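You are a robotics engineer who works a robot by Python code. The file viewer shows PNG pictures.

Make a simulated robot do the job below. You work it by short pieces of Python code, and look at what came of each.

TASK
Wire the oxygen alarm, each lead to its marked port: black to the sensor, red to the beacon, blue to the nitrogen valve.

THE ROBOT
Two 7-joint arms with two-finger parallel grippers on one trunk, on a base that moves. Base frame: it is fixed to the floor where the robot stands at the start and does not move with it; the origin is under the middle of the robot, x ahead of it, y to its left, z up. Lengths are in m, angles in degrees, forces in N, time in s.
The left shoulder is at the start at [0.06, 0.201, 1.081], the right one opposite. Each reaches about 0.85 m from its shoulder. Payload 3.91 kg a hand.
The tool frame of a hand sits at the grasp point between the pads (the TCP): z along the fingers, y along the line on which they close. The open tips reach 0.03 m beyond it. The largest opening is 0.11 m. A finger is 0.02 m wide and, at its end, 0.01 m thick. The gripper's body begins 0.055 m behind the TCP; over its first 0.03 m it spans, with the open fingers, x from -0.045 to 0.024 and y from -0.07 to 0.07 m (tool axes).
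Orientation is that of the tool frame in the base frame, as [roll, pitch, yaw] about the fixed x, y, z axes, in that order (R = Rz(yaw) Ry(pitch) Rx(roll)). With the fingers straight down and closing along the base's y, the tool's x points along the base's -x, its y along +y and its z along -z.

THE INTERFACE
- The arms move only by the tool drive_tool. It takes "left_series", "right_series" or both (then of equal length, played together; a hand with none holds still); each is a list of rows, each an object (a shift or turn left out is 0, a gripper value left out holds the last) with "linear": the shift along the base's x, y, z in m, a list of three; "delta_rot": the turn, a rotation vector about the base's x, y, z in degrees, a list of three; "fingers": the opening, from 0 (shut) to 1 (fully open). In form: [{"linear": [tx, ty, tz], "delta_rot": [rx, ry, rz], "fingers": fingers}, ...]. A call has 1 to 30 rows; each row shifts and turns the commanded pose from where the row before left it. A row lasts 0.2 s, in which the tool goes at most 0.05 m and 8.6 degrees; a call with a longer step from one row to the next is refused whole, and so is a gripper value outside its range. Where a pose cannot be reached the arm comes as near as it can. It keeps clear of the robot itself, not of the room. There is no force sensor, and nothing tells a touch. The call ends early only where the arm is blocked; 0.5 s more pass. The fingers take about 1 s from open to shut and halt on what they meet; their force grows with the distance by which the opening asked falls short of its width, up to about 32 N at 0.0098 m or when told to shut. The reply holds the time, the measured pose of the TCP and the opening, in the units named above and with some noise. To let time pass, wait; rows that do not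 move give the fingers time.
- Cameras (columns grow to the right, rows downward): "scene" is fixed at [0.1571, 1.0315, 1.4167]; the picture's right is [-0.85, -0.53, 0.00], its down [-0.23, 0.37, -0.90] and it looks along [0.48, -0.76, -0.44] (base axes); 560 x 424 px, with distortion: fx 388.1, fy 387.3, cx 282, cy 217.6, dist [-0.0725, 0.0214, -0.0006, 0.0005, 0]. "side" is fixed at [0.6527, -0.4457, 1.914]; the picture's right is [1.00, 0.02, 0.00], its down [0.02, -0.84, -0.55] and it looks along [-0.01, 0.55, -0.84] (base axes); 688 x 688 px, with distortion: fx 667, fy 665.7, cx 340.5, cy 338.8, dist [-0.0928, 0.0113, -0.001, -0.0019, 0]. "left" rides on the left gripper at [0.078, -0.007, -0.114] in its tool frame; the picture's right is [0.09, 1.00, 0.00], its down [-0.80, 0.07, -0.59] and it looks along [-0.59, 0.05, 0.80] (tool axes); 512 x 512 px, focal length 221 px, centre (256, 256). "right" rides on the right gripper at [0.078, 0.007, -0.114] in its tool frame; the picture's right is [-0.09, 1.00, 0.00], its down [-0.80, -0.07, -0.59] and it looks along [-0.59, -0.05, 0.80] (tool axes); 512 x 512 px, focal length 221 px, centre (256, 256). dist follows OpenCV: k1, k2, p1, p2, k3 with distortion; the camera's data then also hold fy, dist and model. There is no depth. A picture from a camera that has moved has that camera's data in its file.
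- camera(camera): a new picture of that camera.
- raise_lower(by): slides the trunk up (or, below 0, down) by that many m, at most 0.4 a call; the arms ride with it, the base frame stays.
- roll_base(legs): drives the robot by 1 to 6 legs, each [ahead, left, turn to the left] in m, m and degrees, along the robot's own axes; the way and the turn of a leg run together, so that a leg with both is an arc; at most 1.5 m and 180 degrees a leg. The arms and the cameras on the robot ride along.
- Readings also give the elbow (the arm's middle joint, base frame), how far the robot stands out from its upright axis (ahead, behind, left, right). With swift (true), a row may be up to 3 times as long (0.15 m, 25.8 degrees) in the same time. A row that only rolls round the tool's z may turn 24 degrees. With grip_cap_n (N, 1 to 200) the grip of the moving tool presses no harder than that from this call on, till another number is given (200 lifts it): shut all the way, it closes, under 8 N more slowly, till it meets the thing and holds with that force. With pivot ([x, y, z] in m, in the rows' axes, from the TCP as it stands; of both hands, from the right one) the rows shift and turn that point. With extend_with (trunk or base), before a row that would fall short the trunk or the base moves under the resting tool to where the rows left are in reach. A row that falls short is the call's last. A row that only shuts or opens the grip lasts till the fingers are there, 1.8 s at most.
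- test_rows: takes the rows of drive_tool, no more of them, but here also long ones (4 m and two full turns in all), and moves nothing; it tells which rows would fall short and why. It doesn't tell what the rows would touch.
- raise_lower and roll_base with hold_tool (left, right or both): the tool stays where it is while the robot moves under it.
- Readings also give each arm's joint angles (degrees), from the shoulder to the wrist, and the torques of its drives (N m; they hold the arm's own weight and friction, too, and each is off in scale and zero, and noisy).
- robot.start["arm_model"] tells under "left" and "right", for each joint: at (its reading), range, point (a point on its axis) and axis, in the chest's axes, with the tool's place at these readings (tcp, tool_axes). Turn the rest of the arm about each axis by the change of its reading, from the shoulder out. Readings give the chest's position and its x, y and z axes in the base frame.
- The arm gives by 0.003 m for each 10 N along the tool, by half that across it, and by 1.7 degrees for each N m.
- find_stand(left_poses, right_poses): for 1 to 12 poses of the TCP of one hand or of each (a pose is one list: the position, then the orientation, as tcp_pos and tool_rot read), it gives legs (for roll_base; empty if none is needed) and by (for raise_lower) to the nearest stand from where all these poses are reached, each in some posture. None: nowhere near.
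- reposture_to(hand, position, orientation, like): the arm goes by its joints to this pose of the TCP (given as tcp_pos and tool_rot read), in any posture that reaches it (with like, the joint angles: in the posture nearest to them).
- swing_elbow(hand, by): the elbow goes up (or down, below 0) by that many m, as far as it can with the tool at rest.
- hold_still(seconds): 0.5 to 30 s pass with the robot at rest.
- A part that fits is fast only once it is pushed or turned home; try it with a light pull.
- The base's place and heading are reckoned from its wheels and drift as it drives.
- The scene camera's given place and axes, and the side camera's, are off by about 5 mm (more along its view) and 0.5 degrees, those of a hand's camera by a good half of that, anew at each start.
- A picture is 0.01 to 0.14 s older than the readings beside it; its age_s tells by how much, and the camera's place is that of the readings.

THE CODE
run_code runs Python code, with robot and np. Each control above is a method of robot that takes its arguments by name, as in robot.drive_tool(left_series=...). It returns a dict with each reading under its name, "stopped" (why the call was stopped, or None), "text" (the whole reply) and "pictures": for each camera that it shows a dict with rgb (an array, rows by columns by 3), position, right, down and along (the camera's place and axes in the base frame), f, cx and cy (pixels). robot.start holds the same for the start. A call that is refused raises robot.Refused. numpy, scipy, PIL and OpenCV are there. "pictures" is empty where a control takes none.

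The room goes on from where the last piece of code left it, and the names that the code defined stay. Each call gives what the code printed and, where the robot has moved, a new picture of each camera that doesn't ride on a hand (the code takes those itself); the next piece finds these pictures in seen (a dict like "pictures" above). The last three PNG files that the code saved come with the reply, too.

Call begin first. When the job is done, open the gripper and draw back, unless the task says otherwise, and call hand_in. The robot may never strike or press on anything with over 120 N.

Request:
begin()

```text
The code runs in /workdir/runs/start0.
t: 0.0
left_tcp_pos: [0.3792, 0.236, 1.3094]
left_tool_rot: [-179.9, 0.0, 180.0]
left_grip_width: 0.1101
left_joint angles: [-19.8, 6.2, 0.6, 68.4, -20.3, 111.4, 13.9]
left_joint torques: [-2.68, -4.97, 2.18, -5.87, -0.06, 0.01, -0.05]
left_elbow: [0.0932, 0.3025, 1.4001]
right_tcp_pos: [0.3707, -0.0742, 1.2888]
right_tool_rot: [-180.0, -0.1, 179.9]
right_grip_width: 0.1101
right_joint angles: [-37.4, 15.9, 3.9, 70.5, -16.7, 106.5, 38.3]
right_joint torques: [-2.67, -7.69, 1.32, -5.99, -0.01, 0.04, 0.02]
right_elbow: [0.1331, -0.2628, 1.407]
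trunk travel left (down, up): [-0.525, 0.065]
robot x, y, heading: [0.001, -0.0018, 0.1]
stands out: [0.424, 0.287, 0.376, 0.339]
chest position: [0.002, -0.0, 1.0807]
chest axes: [[1.0, 0.0, -0.0013], [0.0, 1.0, -0.0004], [0.0013, 0.0004, 1.0]]
at 0 s; pictures: scene, side
```

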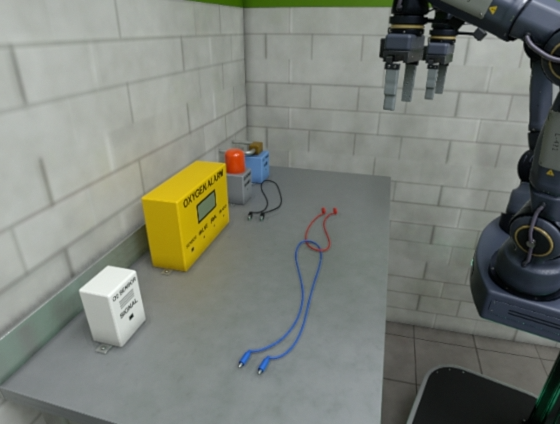

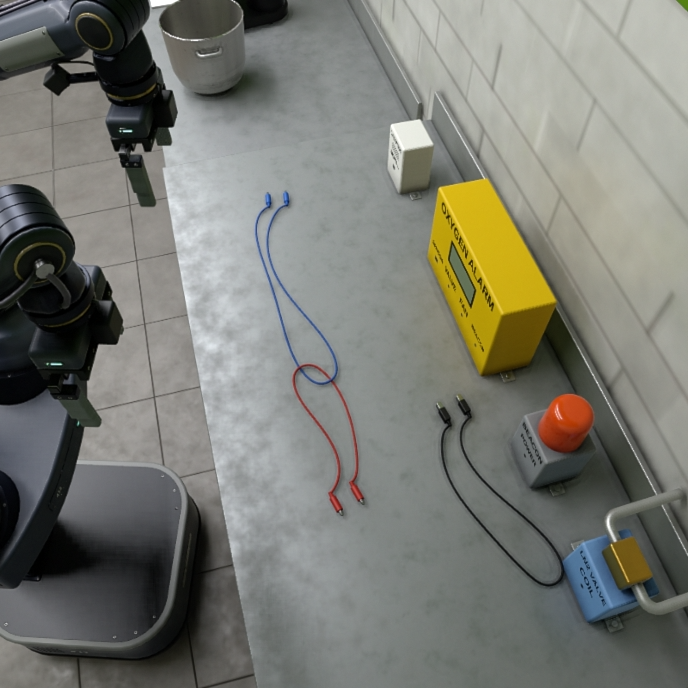

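```python
import cv2, json
from PIL import Image
print(robot.start.keys())
print(robot.start['arm_model'])
for k,v in robot.start['pictures'].items():
    print(k,{a:b for a,b in v.items() if a!='rgb'})
def save(name,rgb,s=1,box=None):
    im=Image.fromarray(np.asarray(rgb).astype(np.uint8))
    if box: im=im.crop(box)
    if s!=1: im=im.resize((int(im.width*s),int(im.height*s)),Image.BICUBIC)
    im.save(name)
P=robot.start['pictures']
save('a.png',P['side']['rgb'],3,(380,100,688,660))
L=robot.camera(camera='left'); R=robot.camera(camera='right')
print(L.keys()); print(L['text'])
save('b.png',np.hstack([L['pictures']['left']['rgb'],R['pictures']['right']['rgb']]),1.5)
save('c.png',P['scene']['rgb'],3,(50,120,360,400))
```

```text
dict_keys(['stopped', 'text', 't', 'left_tcp_pos', 'left_tool_rot', 'left_grip_width', 'left_joint angles', 'left_joint torques', 'left_elbow', 'right_tcp_pos', 'right_tool_rot', 'right_grip_width', 'right_joint angles', 'right_joint torques', 'right_elbow', 'trunk travel left (down, up)', 'robot x, y, heading', 'stands out', 'chest position', 'chest axes', 'pictures', 'arm_model'])
{'left': {'at': [-19.77, 6.23, 0.62, 68.36, -20.3, 111.36, 13.92], 'range': [[-129.0, 129.0], [-84.0, 118.0], [-147.0, 147.0], [2.0, 152.0], [-164.0, 164.0], [-115.0, 115.0], [-172.0, 172.0]], 'point': [[0.0588, 0.1459, -0.1508], [0.0586, 0.201, 0.0004], [0.0688, 0.2321, 0.0964], [0.0927, 0.3045, 0.3203], [0.1829, 0.2821, 0.3569], [0.3745, 0.2345, 0.4345], [0.3747, 0.2346, 0.3645]], 'axis': [[-0.0012, 0.3426, 0.9395], [0.3387, 0.8841, -0.3219], [-0.1009, -0.3061, -0.9467], [0.3488, 0.8802, -0.3218], [-0.9033, 0.2242, -0.3658], [0.2405, 0.9707, 0.0012], [-0.0019, -0.0007, 1.0]], 'slides': [False, False, False, False, False, False, False], 'tcp': [0.3749, 0.2347, 0.2295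], 'tool_axes': [[-1.0, -0.0001, -0.0019], [-0.0001, 1.0, 0.0007], [0.0019, 0.0007, -1.0]]}, 'right': {'at': [-37.41, 15.9, 3.92, 70.49, -16.71, 106.53, 38.34], 'range': [[-129.0, 129.0], [-84.0, 118.0], [-147.0, 147.0], [2.0, 152.0], [-164.0, 164.0], [-115.0, 115.0], [-172.0, 172.0]], 'point': [[0.0588, -0.1465, -0.1509], [0.0586, -0.2018, 0.0002], [0.0805, -0.2194, 0.0976], [0.1317, -0.2605, 0.325], [0.2067, -0.2012, 0.3535], [0.3662, -0.075, 0.4142], [0.3663, -0.075, 0.3442]], 'axis': [[0.0012, 0.3432, -0.9393], [-0.6079, 0.7461, 0.2718], [0.2163, -0.1738, 0.9607], [-0.6587, 0.7004, 0.275], [0.7515, 0.5945, 0.2859], [-0.6203, 0.7844, -0.0005], [0.0014, 0.0005, -1.0]], 'slides': [False, False, False, False, False, False, False], 'tcp': [0.3665, -0.0749, 0.2092], 'tool_axes': [[-1.0, 0.0, -0.0014], [0.0, 1.0, 0.0005], [0.0014, 0.0005, -1.0]]}}
scene {'position': array([0.1571, 1.0315, 1.4167]), 'right': array([-0.8467, -0.532 ,  0.    ]), 'down': array([-0.2348,  0.3737, -0.8974]), 'along': array([ 0.4774, -0.7598, -0.4413]), 'f': 388.1, 'cx': 282.0, 'cy': 217.6, 'fy': 387.3, 'dist': array([-0.0725,  0.0214, -0.0006,  0.0005,  0.    ]), 'model': 'radial', 'age_s': 0.031}
right {'position': array([ 0.2922, -0.0686,  1.4023]), 'right': array([8.840e-02, 9.961e-01, 1.000e-04]), 'down': array([ 0.8018, -0.0713,  0.5934]), 'along': array([ 0.591 , -0.0524, -0.805 ]), 'f': 221.4, 'cx': 256.0, 'cy': 256.0, 'age_s': 0.028}
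left {'position': array([0.301 , 0.2283, 1.4229]), 'right': array([-0.0884,  0.9961,  0.0011]), 'down': array([0.8016, 0.0706, 0.5937]), 'along': array([ 0.5913,  0.0533, -0.8046]), 'f': 221.4, 'cx': 256.0, 'cy': 256.0, 'age_s': 0.05}
side {'position': array([ 0.6527, -0.4457,  1.914 ]), 'right': array([0.9997, 0.0239, 0.    ]), 'down': array([ 0.02  , -0.8374, -0.5463]), 'along': array([-0.0131,  0.5461, -0.8376]), 'f': 667.0, 'cx': 340.5, 'cy': 338.8, 'fy': 665.7, 'dist': array([-0.0928,  0.0113, -0.001 , -0.0019,  0.    ]), 'model': 'radial', 'age_s': 0.042}
dict_keys(['stopped', 'text', 'taken', 'pictures'])
taken
at 0 s; pictures: a.png, b.png, c.png
```

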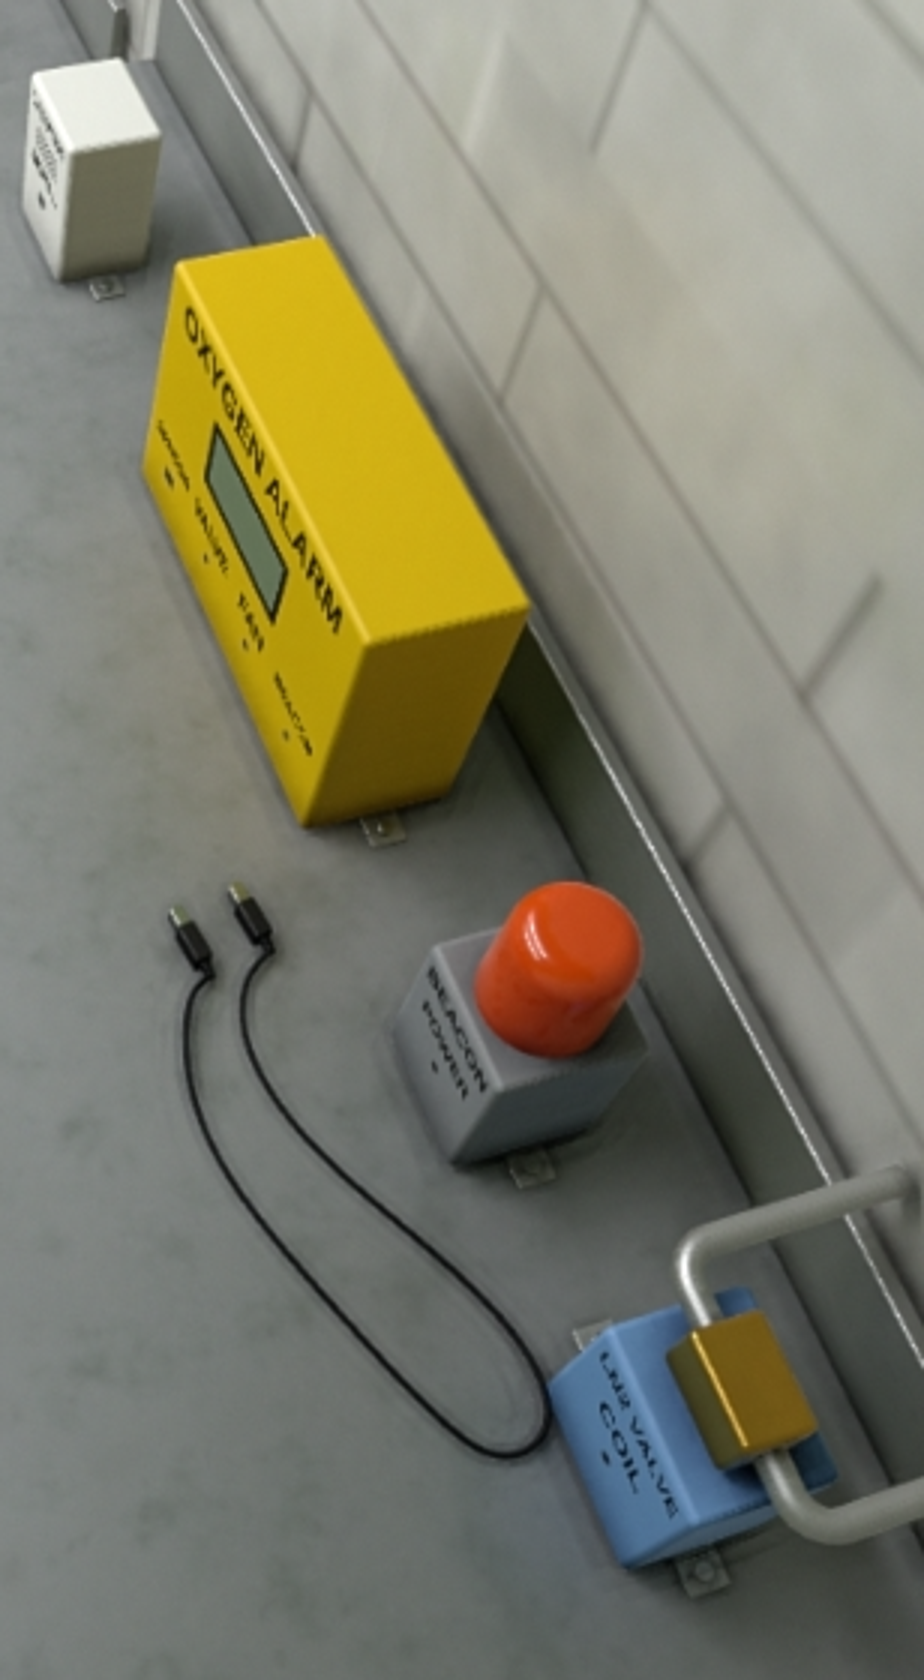

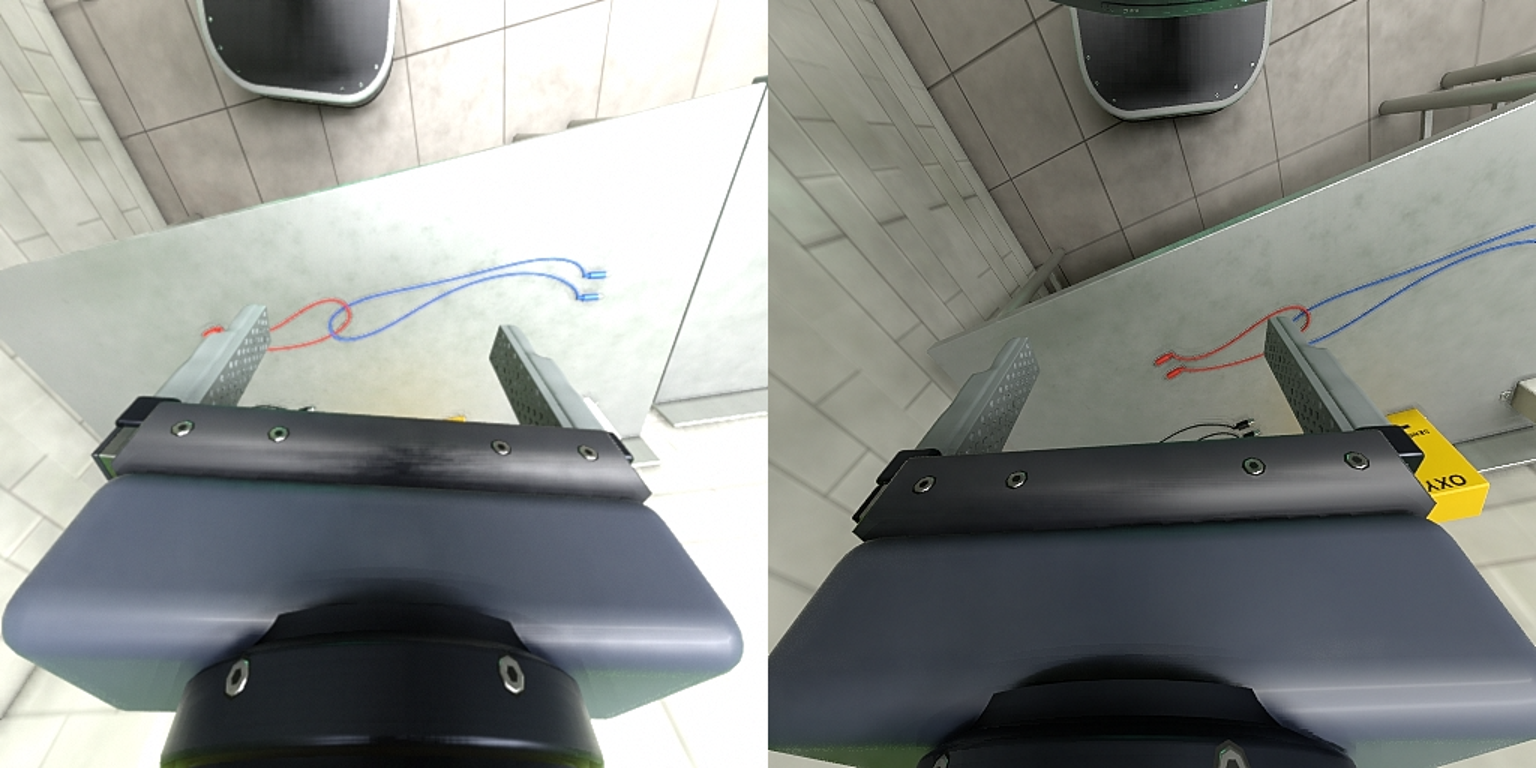

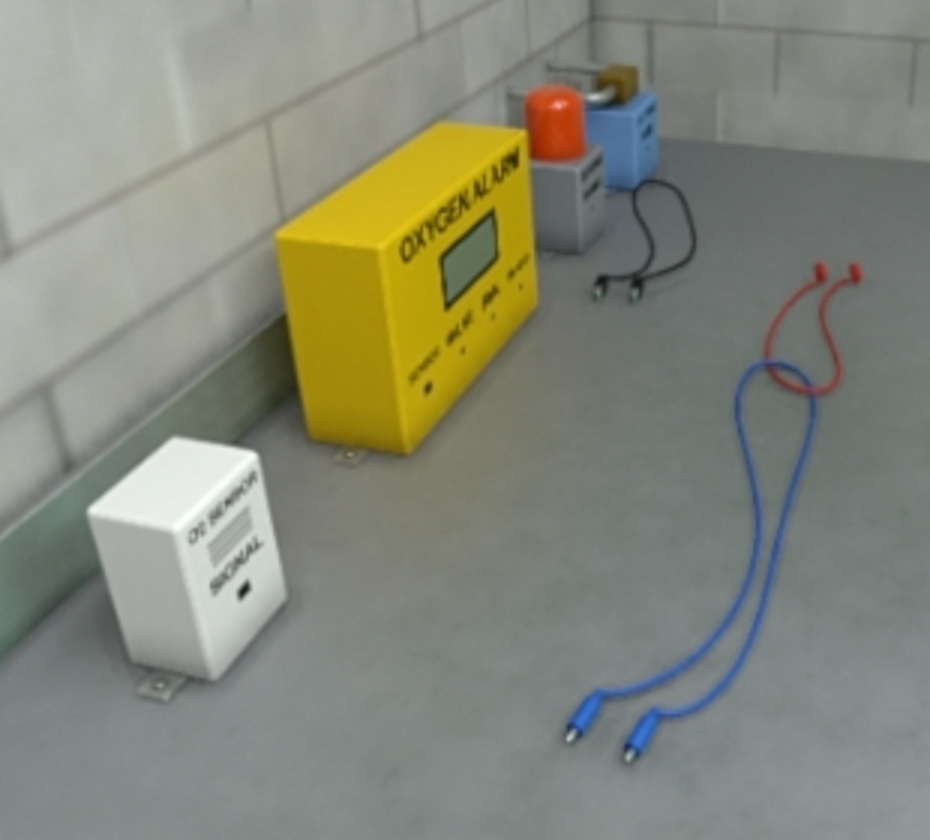

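```python
from scipy.spatial.transform import Rotation as Rot
np.set_printoptions(precision=4,suppress=True)
def Kof(c): return np.array([[c['f'],0,c['cx']],[0,c.get('fy',c['f']),c['cy']],[0,0,1.]])
def Rof(c):
    M=np.array([c['right'],c['down'],c['along']],float).T
    u,s,vt=np.linalg.svd(M); return u@vt
def ray(c,uv):
    p=cv2.undistortPoints(np.array([[uv]],float),Kof(c),np.array(c.get('dist',np.zeros(5)),float))[0,0]
    d=Rof(c)@np.array([p[0],p[1],1]); return np.array(c['position'],float),d/np.linalg.norm(d)
def proj(c,X):
    X=np.atleast_2d(X); q=(X-c['position'])@Rof(c)
    return cv2.projectPoints(q,np.zeros(3),np.zeros(3),Kof(c),np.array(c.get('dist',np.zeros(5)),float))[0][:,0]
def tri(obs):
    A=np.zeros((3,3));b=np.zeros(3);rs=[ray(c,uv) for c,uv in obs]
    for o,d in rs:
        M=np.eye(3)-np.outer(d,d);A+=M;b+=M@o
    X=np.linalg.solve(A,b)
    return X,[round(float(np.linalg.norm(np.cross(X-o,d))),4) for o,d in rs]
def onz(c,uv,z):
    o,d=ray(c,uv); return o+d*(z-o[2])/d[2]
sc,sd=P['scene'],P['side']
fs=lambda u,v:(u/3+50-.33,v/3+120-.33)
fd=lambda u,v:(u/3+380-.33,v/3+100-.33)
pts={'blue tip1':(fs(571,738),(286,192)),'blue tip2':(fs(629,757),(268,193)),
'al top front L':(fs(383,247),fd(178,265)),'al top front R':(fs(526,131),fd(366,643)),'al top back L':(fs(277,236),fd(318,237)),'al top back R':(fs(445,124),fd(529,606)),
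'al bot front L':(fs(408,452),fd(144,468)),'al bot front R':(fs(538,305),fd(305,826)),
'SENSOR':(fs(428,387),fd(169,479)),'VALVE':(fs(463,351),fd(206,559)),'FAN':(fs(494,317),fd(246,645)),'BEACON':(fs(521,287),fd(286,736)),
'sens port':(fs(244,590),fd(41,202)),'blk tip1':(fs(597,297),fd(235,885)),'blk tip2':(fs(635,299),fd(175,908)),
'red1':(fs(821,270),(358,493)),'red2':(fs(856,271),(336,504)),'beacon port':(fs(592,211),fd(435,1066)),'valve port':(fs(648,150),fd(605,1458))}
for k,(a,b) in pts.items(): print(k,*tri([(sc,a),(sd,b)]))
```

```text
blue tip1 [0.5031 0.6334 0.8523] [0.0027, 0.0027]
blue tip2 [0.4632 0.6277 0.854 ] [0.003, 0.003]
al top front L [0.8122 0.4551 1.0466] [0.0001, 0.0001]
al top front R [0.8974 0.1739 1.0478] [0.0017, 0.0017]
al top back L [0.9022 0.4847 1.0458] [0.0007, 0.0007]
al top back R [0.9875 0.1986 1.0481] [0.0008, 0.0008]
al bot front L [0.8124 0.4567 0.8532] [0.0004, 0.0004]
al bot front R [0.8985 0.1735 0.8517] [0.0005, 0.0005]
SENSOR [0.8231 0.4141 0.8934] [0.001, 0.001]
VALVE [0.843  0.3476 0.8928] [0.0006, 0.0006]
FAN [0.8637 0.28   0.8931] [0.0007, 0.0007]
BEACON [0.884  0.2134 0.8929] [0.0016, 0.0016]
sens port [0.743  0.6789 0.8916] [0.0003, 0.0003]
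blk tip1 [0.8516 0.1294 0.8552] [0.0006, 0.0006]
blk tip2 [0.8139 0.1124 0.8558] [0.0, 0.0]
red1 [ 0.6741 -0.0597  0.8568] [0.0018, 0.0018]
red2 [ 0.6389 -0.0792  0.8566] [0.0023, 0.0023]
beacon port [0.9512 0.     0.8891] [0.0026, 0.0026]
valve port [ 1.0144 -0.2137  0.8913] [0.0037, 0.0037]
at 0 s; pictures: none, as the robot has not moved
```

```python
TH=np.radians(16.9)
U=np.array([np.cos(TH),np.sin(TH),0]);V=np.array([-np.sin(TH),np.cos(TH),0]);Z=np.array([0,0,1.])
C=np.array([U,V,Z]).T
def w(u,v,z): return C@np.array([u,v,z])
def cc(X): return C.T@np.asarray(X)
for uv in [(165,170),(200,400),(255,680)]: print('edge',cc(onz(sd,uv,0.85)))
for uv in [(391,177),(386,300),(381,420),(300,170)]: print('edge',cc(onz(sc,uv,0.85)))
def topmap(c,ur=(0.2,1.1),vr=(-0.8,0.8),z=0.852,res=0.00125):
    us=np.arange(ur[1],ur[0],-res);vs=np.arange(vr[1],vr[0],-res)
    uu,vv=np.meshgrid(us,vs,indexing='ij')
    X=np.stack([uu,vv,np.full_like(uu,z)],-1).reshape(-1,3)@C.T
    p=proj(c,X).reshape(uu.shape+(2,)).astype(np.float32)
    return cv2.remap(np.ascontiguousarray(c['rgb']),p[...,0],p[...,1],cv2.INTER_CUBIC)
save('a.png',topmap(sd))
save('b.png',sd['rgb'],6,(270,340,380,420))
save('c.png',sc['rgb'],2,(360,0,560,424))
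for k,(a,b) in pts.items(): print(k,cc(tri([(sc,a),(sd,b)])[0]))
```

```text
edge [0.4151 0.6104 0.85  ]
edge [ 0.4012 -0.0071  0.85  ]
edge [ 0.402  -0.4875  0.85  ]
edge [ 0.4102 -0.6685  0.85  ]
edge [0.4058 0.1855 0.85  ]
edge [0.4022 0.5069 0.85  ]
edge [ 0.8019 -0.652   0.85  ]
blue tip1 [0.6655 0.4598 0.8523]
blue tip2 [0.6257 0.466  0.854 ]
al top front L [0.9094 0.1994 1.0466]
al top front R [ 0.9092 -0.0945  1.0478]
al top back L [1.0041 0.2015 1.0458]
al top back R [ 1.0026 -0.097   1.0481]
al bot front L [0.91   0.2008 0.8532]
al bot front R [ 0.9101 -0.0952  0.8517]
SENSOR [0.9079 0.1569 0.8934]
VALVE [0.9076 0.0876 0.8928]
FAN [0.9078 0.0168 0.8931]
BEACON [ 0.9078 -0.0528  0.8929]
sens port [0.9082 0.4336 0.8916]
blk tip1 [ 0.8525 -0.1237  0.8552]
blk tip2 [ 0.8114 -0.1291  0.8558]
red1 [ 0.6277 -0.2531  0.8568]
red2 [ 0.5883 -0.2615  0.8566]
beacon port [ 0.9101 -0.2765  0.8891]
valve port [ 0.9085 -0.4994  0.8913]
at 0 s; pictures: a.png, b.png, c.png
```

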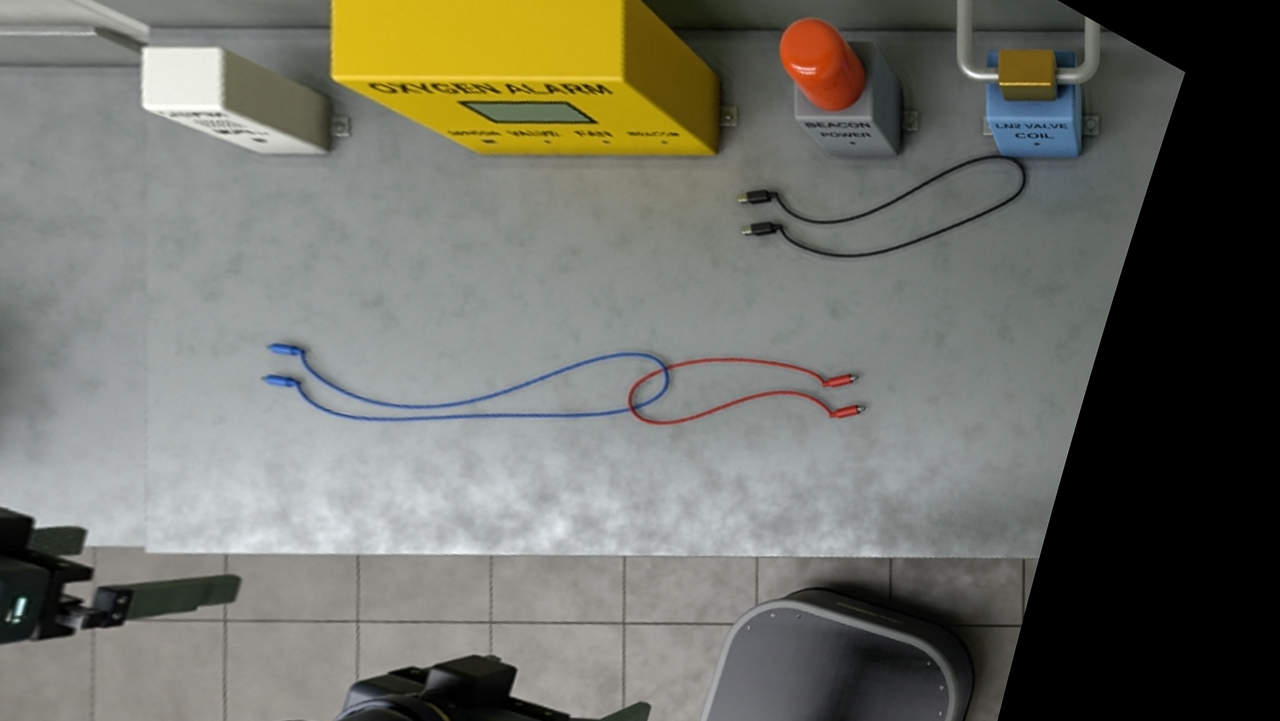

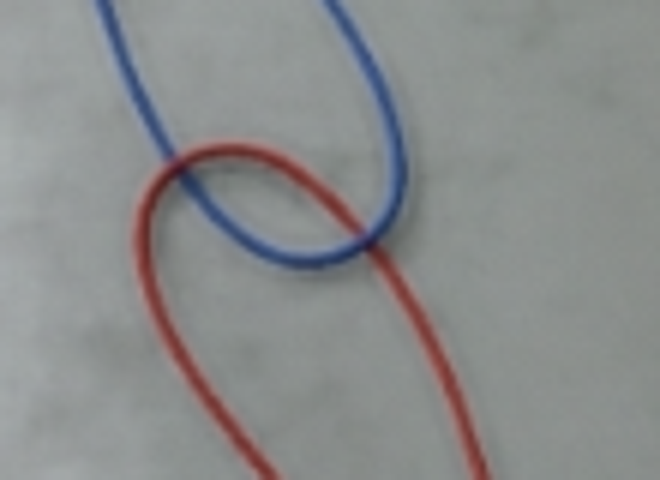

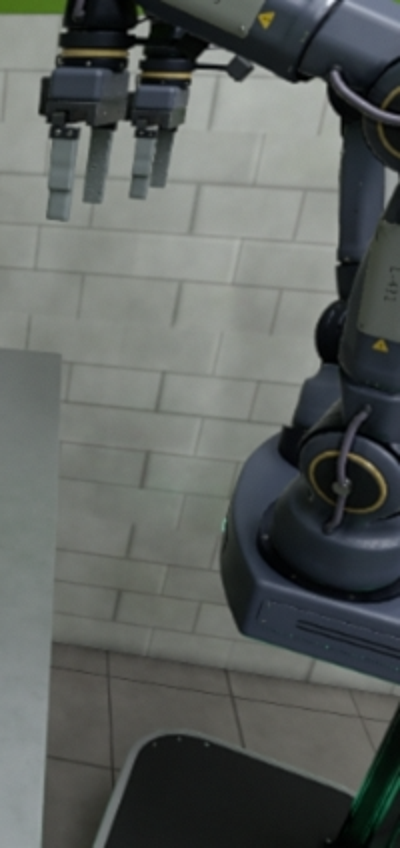

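```python
S=dict(robot.start)
def upd(r):
    global S
    if 'left_tcp_pos' in r: S=r
    if r.get('stopped'): print('STOPPED:',r['stopped'])
    return r
def pose(h,r=None):
    r=r or S
    return np.array(r[h+'_tcp_pos'],float),Rot.from_euler('xyz',r[h+'_tool_rot'],degrees=True).as_matrix()
def eul(R): return [float(x) for x in Rot.from_matrix(R).as_euler('xyz',degrees=True)]
R0=np.diag([-1.,1,-1])
def RT(yaw,tilt,roll=0):
    # yaw in counter frame; fingers lean forward by tilt; camera on the near side
    return C@Rot.from_euler('z',yaw,degrees=True).as_matrix()@Rot.from_euler('x',roll,degrees=True).as_matrix()@Rot.from_euler('y',-tilt,degrees=True).as_matrix()@R0
def rows_for(d,rv,step=0.03,rstep=6,fingers=None,n=None):
    n=n or int(max(1,np.ceil(np.linalg.norm(d)/step),np.ceil(np.linalg.norm(rv)/rstep)))
    rs=[{'linear':[float(x) for x in np.array(d)/n],'delta_rot':[float(x) for x in np.array(rv)/n]} for i in range(n)]
    if fingers is not None:
        for r in rs: r['fingers']=float(fingers)
    return rs
def play(h,rs,**kw):
    for i in range(0,len(rs),30):
        r=upd(robot.drive_tool(**{h+'_series':rs[i:i+30]},**kw))
        if r.get('stopped'): print(r['text'][:600]); break
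    return r
def delta(h,p,R):
    p0,R_=pose(h)
    return np.array(p)-p0,(np.zeros(3) if R is None else Rot.from_matrix(R@R_.T).as_rotvec(degrees=True))
def goto(h,p,R=None,step=0.03,rstep=6,fingers=None,**kw):
    d,rv=delta(h,p,R); r=play(h,rows_for(d,rv,step,rstep,fingers),**kw)
    d,rv=delta(h,p,R)
    if np.linalg.norm(d)>0.003 or np.linalg.norm(rv)>1.5: print('goto residual',h,cc(d),rv)
    return r
def test(h,wps):
    p0,R_=pose(h);rs=[]
    for p,R in wps:
        rs+=rows_for(np.array(p)-p0,Rot.from_matrix(R@R_.T).as_rotvec(degrees=True),n=1);p0,R_=np.array(p),R
    r=robot.test_rows(**{h+'_series':rs});print(r['text']);return r
def st():
    for h in('left','right'):
        p,R=pose(h);print(h,'uvz',cc(p),'z',cc(R[:,2]),'y',cc(R[:,1]),'grip',S[h+'_grip_width'],'q',S[h+'_joint angles'],'elbow',cc(S[h+'_elbow']))
    print('t',S['t'],'base',S['robot x, y, heading'],'trunk',S['trunk travel left (down, up)'],'out',S['stands out'])
def cam(n): return robot.camera(camera=n)['pictures'][n]
st()
test('left',[(w(0.28,0.45,1.2),RT(0,0)),(w(0.26,0.48,0.95),RT(0,0)),(w(0.26,0.48,0.66),RT(-20,0))])
save('a.png',R['pictures']['right']['rgb'],4,(0,0,512,256))
save('b.png',sc['rgb'],4,(0,330,200,424))
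```

```text
left uvz [0.4314 0.1156 1.3094] z [-0.0005 -0.0017 -1.    ] y [ 0.2907  0.9568 -0.0017] grip 0.1101 q [-19.8, 6.2, 0.6, 68.4, -20.3, 111.4, 13.9] elbow [0.1771 0.2623 1.4001]
right uvz [ 0.3331 -0.1788  1.2888] z [-0.0017  0.0005 -1.    ] y [ 0.2924  0.9563 -0.    ] grip 0.1101 q [-37.4, 15.9, 3.9, 70.5, -16.7, 106.5, 38.3] elbow [ 0.051  -0.2901  1.407 ]
t 0.0 base [0.001, -0.0018, 0.1] trunk [-0.525, 0.065] out [0.424, 0.287, 0.376, 0.339]
every row is in reach
at 0 s; pictures: scene, side, b.png
```

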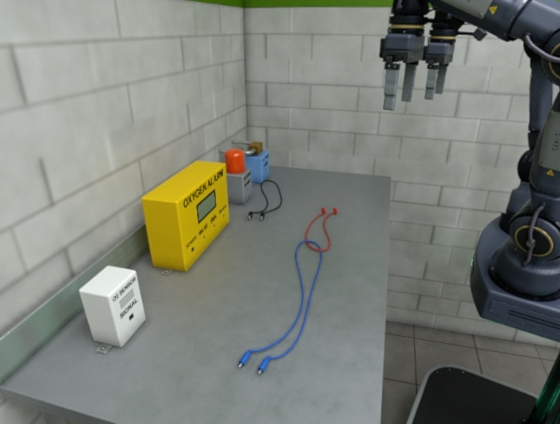

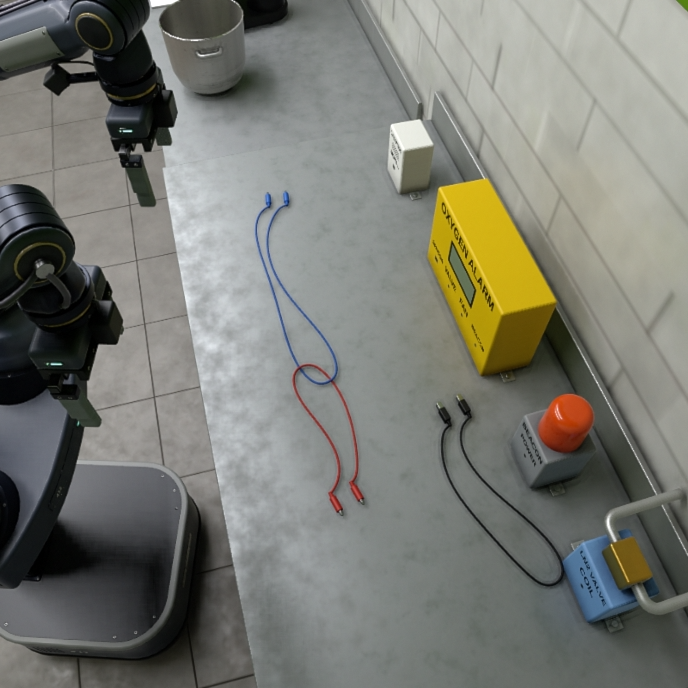

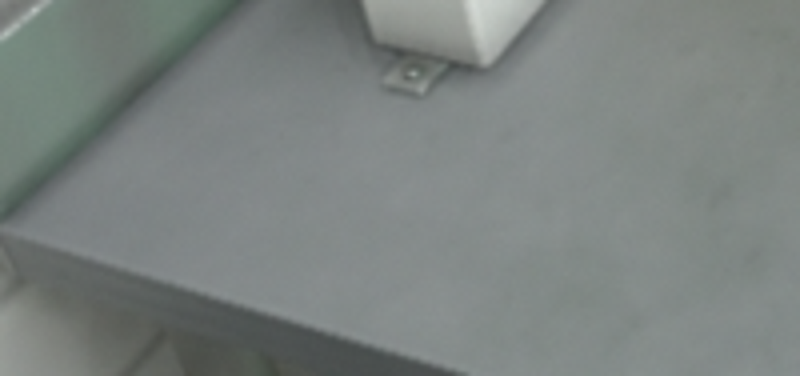

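```python
goto('left',w(0.26,0.45,1.22),RT(0,0))
goto('left',w(0.24,0.48,0.95),RT(0,0))
st()
goto('left',w(0.22,0.48,0.66),RT(-25,10))
st()
c=cam('left');save('a.png',c['rgb'],2)
print({a:b for a,b in c.items() if a!='rgb'})
```

```text
left uvz [0.241  0.4798 0.9492] z [ 0.0017 -0.     -1.    ] y [0.0035 1.     0.    ] grip 0.1101 q [-21.8, -35.7, -81.1, 117.8, -53.7, 59.1, -20.9] elbow [-0.0113  0.3857  1.3132]
right uvz [ 0.3322 -0.1783  1.2889] z [-0.0017  0.0005 -1.    ] y [ 0.2924  0.9563 -0.    ] grip 0.1101 q [-37.4, 16.0, 3.9, 70.3, -16.7, 106.6, 38.3] elbow [ 0.0507 -0.289   1.4046]
t 6.1 base [0.001, -0.0018, 0.1] trunk [-0.525, 0.065] out [0.422, 0.287, 0.6, 0.338]
left uvz [0.2185 0.4808 0.6608] z [ 0.1594 -0.0772 -0.9842] y [ 0.4184  0.9082 -0.0034] grip 0.1101 q [-46.7, -72.5, -126.2, 105.6, -95.1, 33.1, -35.0] elbow [-0.0213  0.4837  1.0943]
right uvz [ 0.3321 -0.1779  1.2889] z [-0.0022 -0.0012 -1.    ] y [ 0.2924  0.9563 -0.0017] grip 0.1101 q [-37.4, 16.0, 3.9, 70.3, -16.7, 106.6, 38.3] elbow [ 0.0507 -0.289   1.4046]
t 9.1 base [0.001, -0.0018, 0.1] trunk [-0.525, 0.065] out [0.422, 0.287, 0.596, 0.338]
{'position': array([-0.0284,  0.5291,  0.7595]), 'right': array([ 0.0489,  0.9986, -0.0191]), 'down': array([ 0.6864, -0.0197,  0.7269]), 'along': array([ 0.7255, -0.0487, -0.6864]), 'f': 221.4, 'cx': 256.0, 'cy': 256.0, 'age_s': 0.05}
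at 9 s; pictures: scene, side, a.png
```

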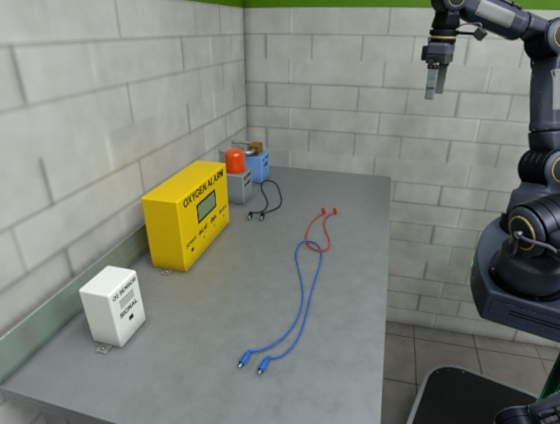

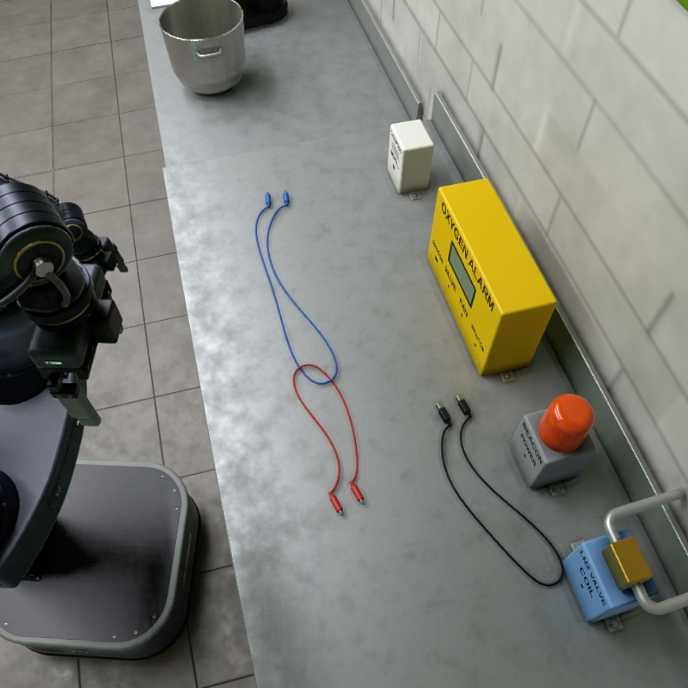

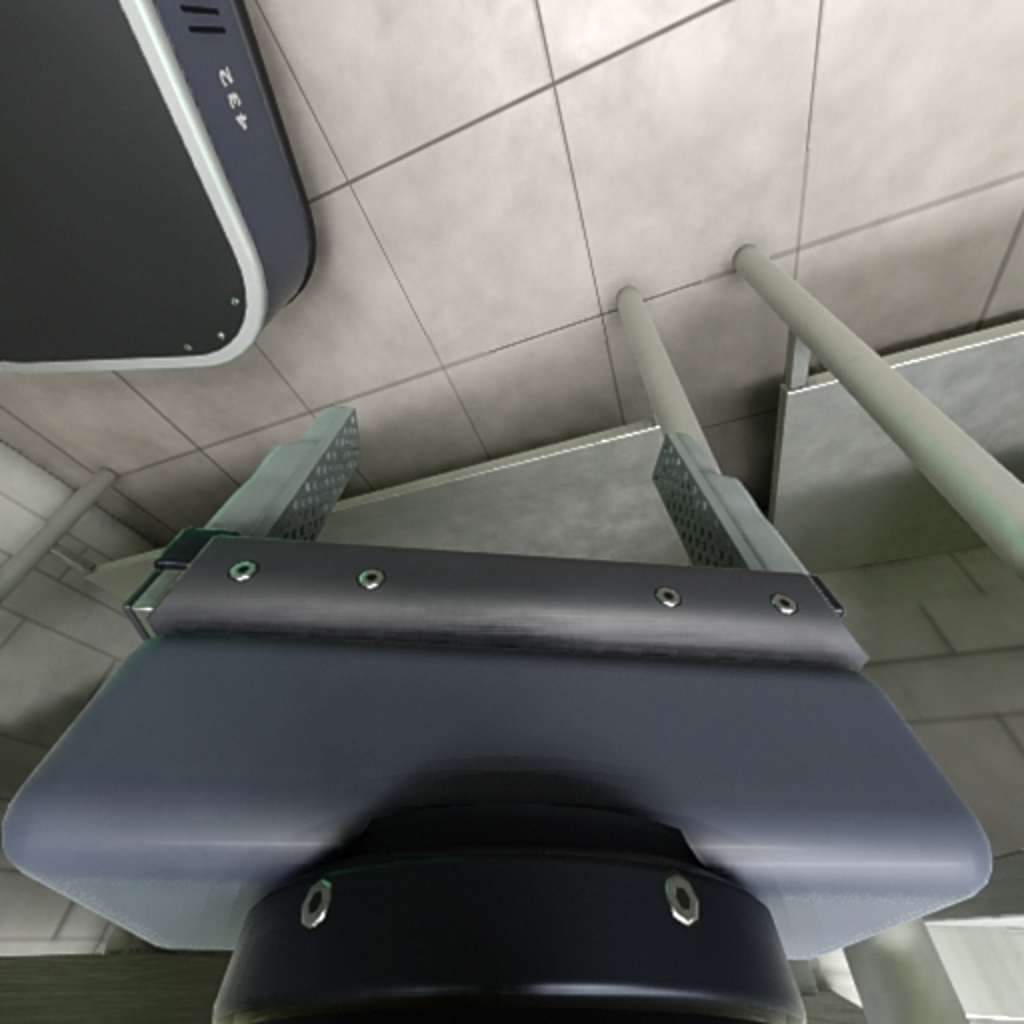

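```python
for uv in [(629,297),(746,257),(108,475)]: print('leg',cc(onz(c,(uv[0]/2,uv[1]/2),0)))
for z in (0.1,0.15,0.2,0.25,0.3):
    print(z,[cc(onz(c,(uv[0]/2,uv[1]/2),z))[:2] for uv in [(655,422),(335,500),(88,577),(782,388)]])
for z in (0.2,0.25,0.3): print('base',z,[onz(c,(uv[0]/2,uv[1]/2),z)[:2] for uv in [(100,372),(262,300),(150,0)]])
goto('left',w(0.24,0.48,0.95),RT(0,0))
goto('left',w(0.28,0.42,1.1),RT(0,0))
goto('left',w(0.48,0.30,1.08),RT(0,20))
st()
```

```text
leg [0.4561 0.5852 0.    ]
leg [0.4558 0.7636 0.    ]
leg [ 0.4577 -0.6283  0.    ]
0.1 [array([0.6419, 0.5858]), array([ 0.6248, -0.0783]), array([ 0.6586, -0.8844]), array([0.641 , 0.7907])]
0.15 [array([0.6029, 0.5804]), array([ 0.5871, -0.0333]), array([ 0.6183, -0.7783]), array([0.602 , 0.7698])]
0.2 [array([0.5638, 0.575 ]), array([0.5493, 0.0116]), array([ 0.5779, -0.6723]), array([0.563 , 0.7488])]
0.25 [array([0.5247, 0.5696]), array([0.5115, 0.0566]), array([ 0.5376, -0.5662]), array([0.524 , 0.7279])]
0.3 [array([0.4857, 0.5642]), array([0.4738, 0.1015]), array([ 0.4973, -0.4602]), array([0.485 , 0.7069])]
base 0.2 [array([ 0.2599, -0.0759]), array([0.1734, 0.1995]), array([-0.0684,  0.2173])]
base 0.25 [array([ 0.2342, -0.0219]), array([0.1554, 0.229 ]), array([-0.0649,  0.2451])]
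base 0.3 [array([0.2084, 0.0322]), array([0.1374, 0.2584]), array([-0.0613,  0.273 ])]
left uvz [0.4799 0.301  1.0794] z [ 0.3371 -0.004  -0.9414] y [-0.0064  1.     -0.0066] grip 0.1101 q [-19.3, -5.8, -43.1, 110.1, -24.4, 47.8, 1.6] elbow [0.1228 0.3038 1.3935]
right uvz [ 0.3325 -0.1786  1.2888] z [-0.0017  0.0005 -1.    ] y [ 0.2924  0.9563 -0.    ] grip 0.1101 q [-37.4, 16.0, 3.9, 70.4, -16.7, 106.5, 38.3] elbow [ 0.0522 -0.2867  1.4042]
t 15.9 base [0.001, -0.0018, 0.1] trunk [-0.525, 0.065] out [0.423, 0.287, 0.496, 0.338]
at 16 s; pictures: scene, side
```

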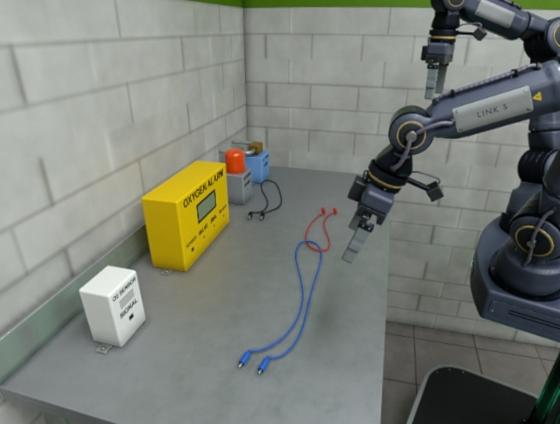

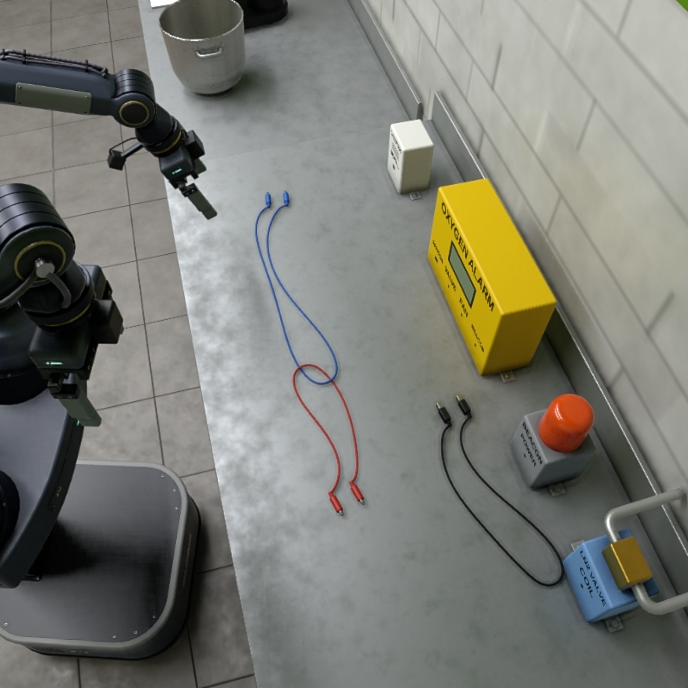

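```python
a=seen['scene'];b=seen['side']
im=np.array(a['rgb']).copy();im2=np.array(b['rgb']).copy()
for x in (0.12,0.16,0.2,0.24):
    for z in (0.8,0.85,0.9,0.95):
        for I,c_ in((im,a),(im2,b)):
            p=proj(c_,np.array([x,0,z]))[0];cv2.circle(I,(int(p[0]),int(p[1])),1,(255,int((z-0.8)*1700),0),-1)
save('a.png',im,4,(400,180,560,400));save('b.png',im2,4,(0,380,200,620))
```

```text
at 16 s; pictures: a.png, b.png
```

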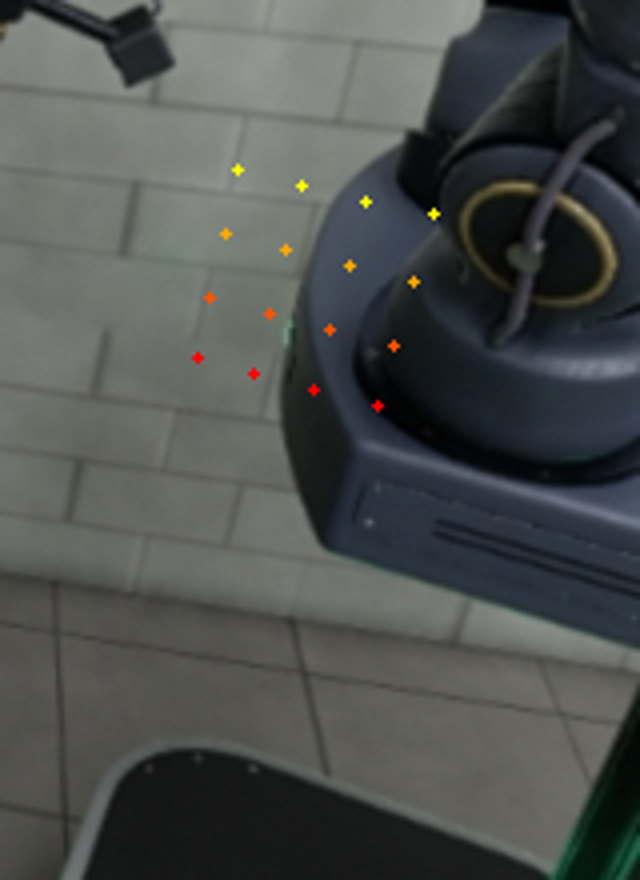

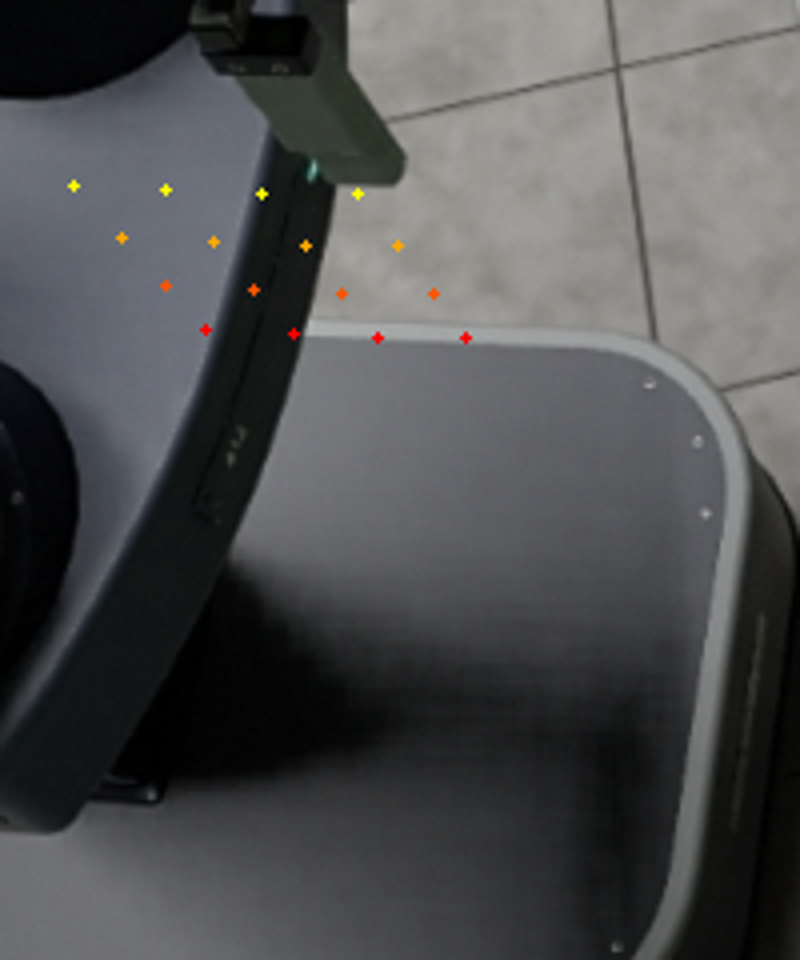

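```python
goto('right',np.array([0.42,-0.2,1.12]),C.T@RT(0,20))
goto('left',np.array([0.42,0.25,1.12]),C.T@RT(0,20))
upd(robot.roll_base(legs=[[0,0,16.9]]))
r=upd(robot.roll_base(legs=[[0.17,0,0]]))
print(r['text']);st()
```

```text
t: 24.1
left_tcp_pos: [0.4886, 0.414, 1.1215]
left_tool_rot: [179.9, 19.9, -163.0]
left_grip_width: 0.1101
left_joint angles: [-30.6, -0.7, -23.6, 109.6, -26.5, 55.3, 15.5]
left_joint torques: [-2.46, -2.86, 2.48, -6.47, -0.21, -0.31, -0.01]
left_elbow: [0.1195, 0.3705, 1.4009]
right_tcp_pos: [0.6211, -0.0163, 1.1194]
right_tool_rot: [-179.9, 19.9, -162.6]
right_grip_width: 0.1101
right_joint angles: [-22.0, 1.7, -6.6, 110.9, -29.0, 55.6, 25.8]
right_joint torques: [-2.1, -5.69, 1.87, -6.18, -0.14, -0.3, 0.04]
right_elbow: [0.3208, -0.2277, 1.398]
trunk travel left (down, up): [-0.525, 0.065]
robot x, y, heading: [0.1637, 0.051, 17.4]
stands out: [0.443, 0.287, 0.386, 0.383]
chest position: [0.1635, 0.05, 1.0807]
chest axes: [[0.955, 0.2966, -0.0015], [-0.2966, 0.955, -0.0001], [0.0014, 0.0005, 1.0]]
left uvz [0.5878 0.2541 1.1215] z [ 0.3404  0.0023 -0.9403] y [-0.0023  1.      0.0016] grip 0.1101 q [-30.6, -0.7, -23.6, 109.6, -26.5, 55.3, 15.5] elbow [0.222  0.3198 1.4009]
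right uvz [ 0.5895 -0.1962  1.1194] z [ 0.3404  0.0012 -0.9403] y [-0.0081  1.     -0.0016] grip 0.1101 q [-22.0, 1.7, -6.6, 110.9, -29.0, 55.6, 25.8] elbow [ 0.2408 -0.3111  1.398 ]
t 24.1 base [0.1637, 0.051, 17.4] trunk [-0.525, 0.065] out [0.443, 0.287, 0.386, 0.383]
at 24 s; pictures: scene, side
```

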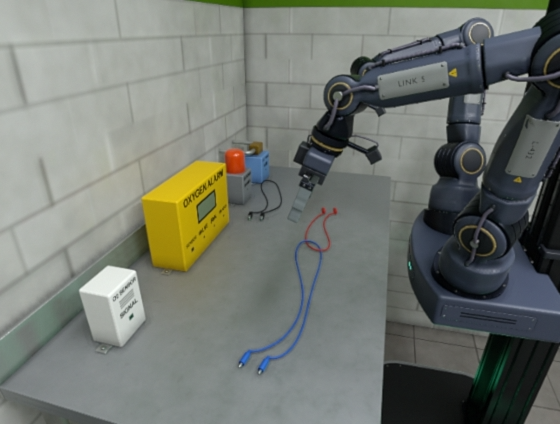

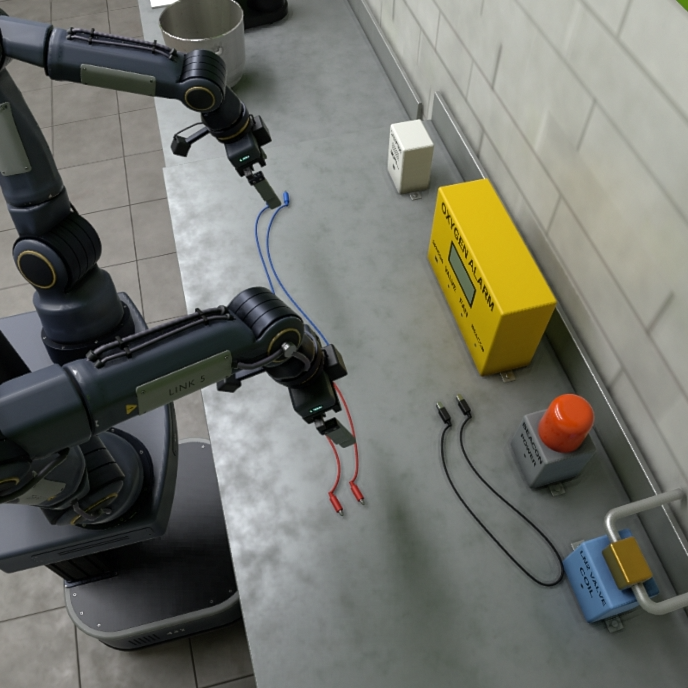

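```python
test('left',[(w(0.78,0.157,1.0),RT(0,40)),(w(0.86,0.157,0.925),RT(0,45))])
test('right',[(w(0.80,-0.15,1.02),RT(45,20)),(w(0.82,-0.14,0.93),RT(90,20))])
goto('left',w(0.78,0.157,1.0),RT(0,40))
goto('left',w(0.85,0.157,0.925),RT(0,45))
st()
c=cam('left');save('a.png',c['rgb'],2)
p=proj(c,w(0.908,0.157,0.893))[0];print(p)
save('b.png',c['rgb'],8,(int(p[0])-100,int(p[1])-40,int(p[0])+40,int(p[1])+40))
```

```text
every row is in reach
every row is in reach
left uvz [0.8519 0.1573 0.9258] z [ 0.7034 -0.0016 -0.7108] y [-0.0016  1.     -0.0037] grip 0.1101 q [-24.4, 57.0, -30.8, 85.0, -27.7, -0.4, 35.7] elbow [0.4852 0.1565 1.2948]
right uvz [ 0.5889 -0.1974  1.1202] z [ 0.3437  0.0019 -0.9391] y [-0.0099  0.9999 -0.0016] grip 0.1101 q [-22.1, 1.3, -6.5, 111.1, -29.0, 55.7, 26.0] elbow [ 0.2379 -0.3119  1.3991]
t 27.7 base [0.1636, 0.051, 17.4] trunk [-0.525, 0.065] out [0.712, 0.287, 0.294, 0.384]
[254.9594 226.3017]
at 28 s; pictures: scene, side, a.png, b.png
```

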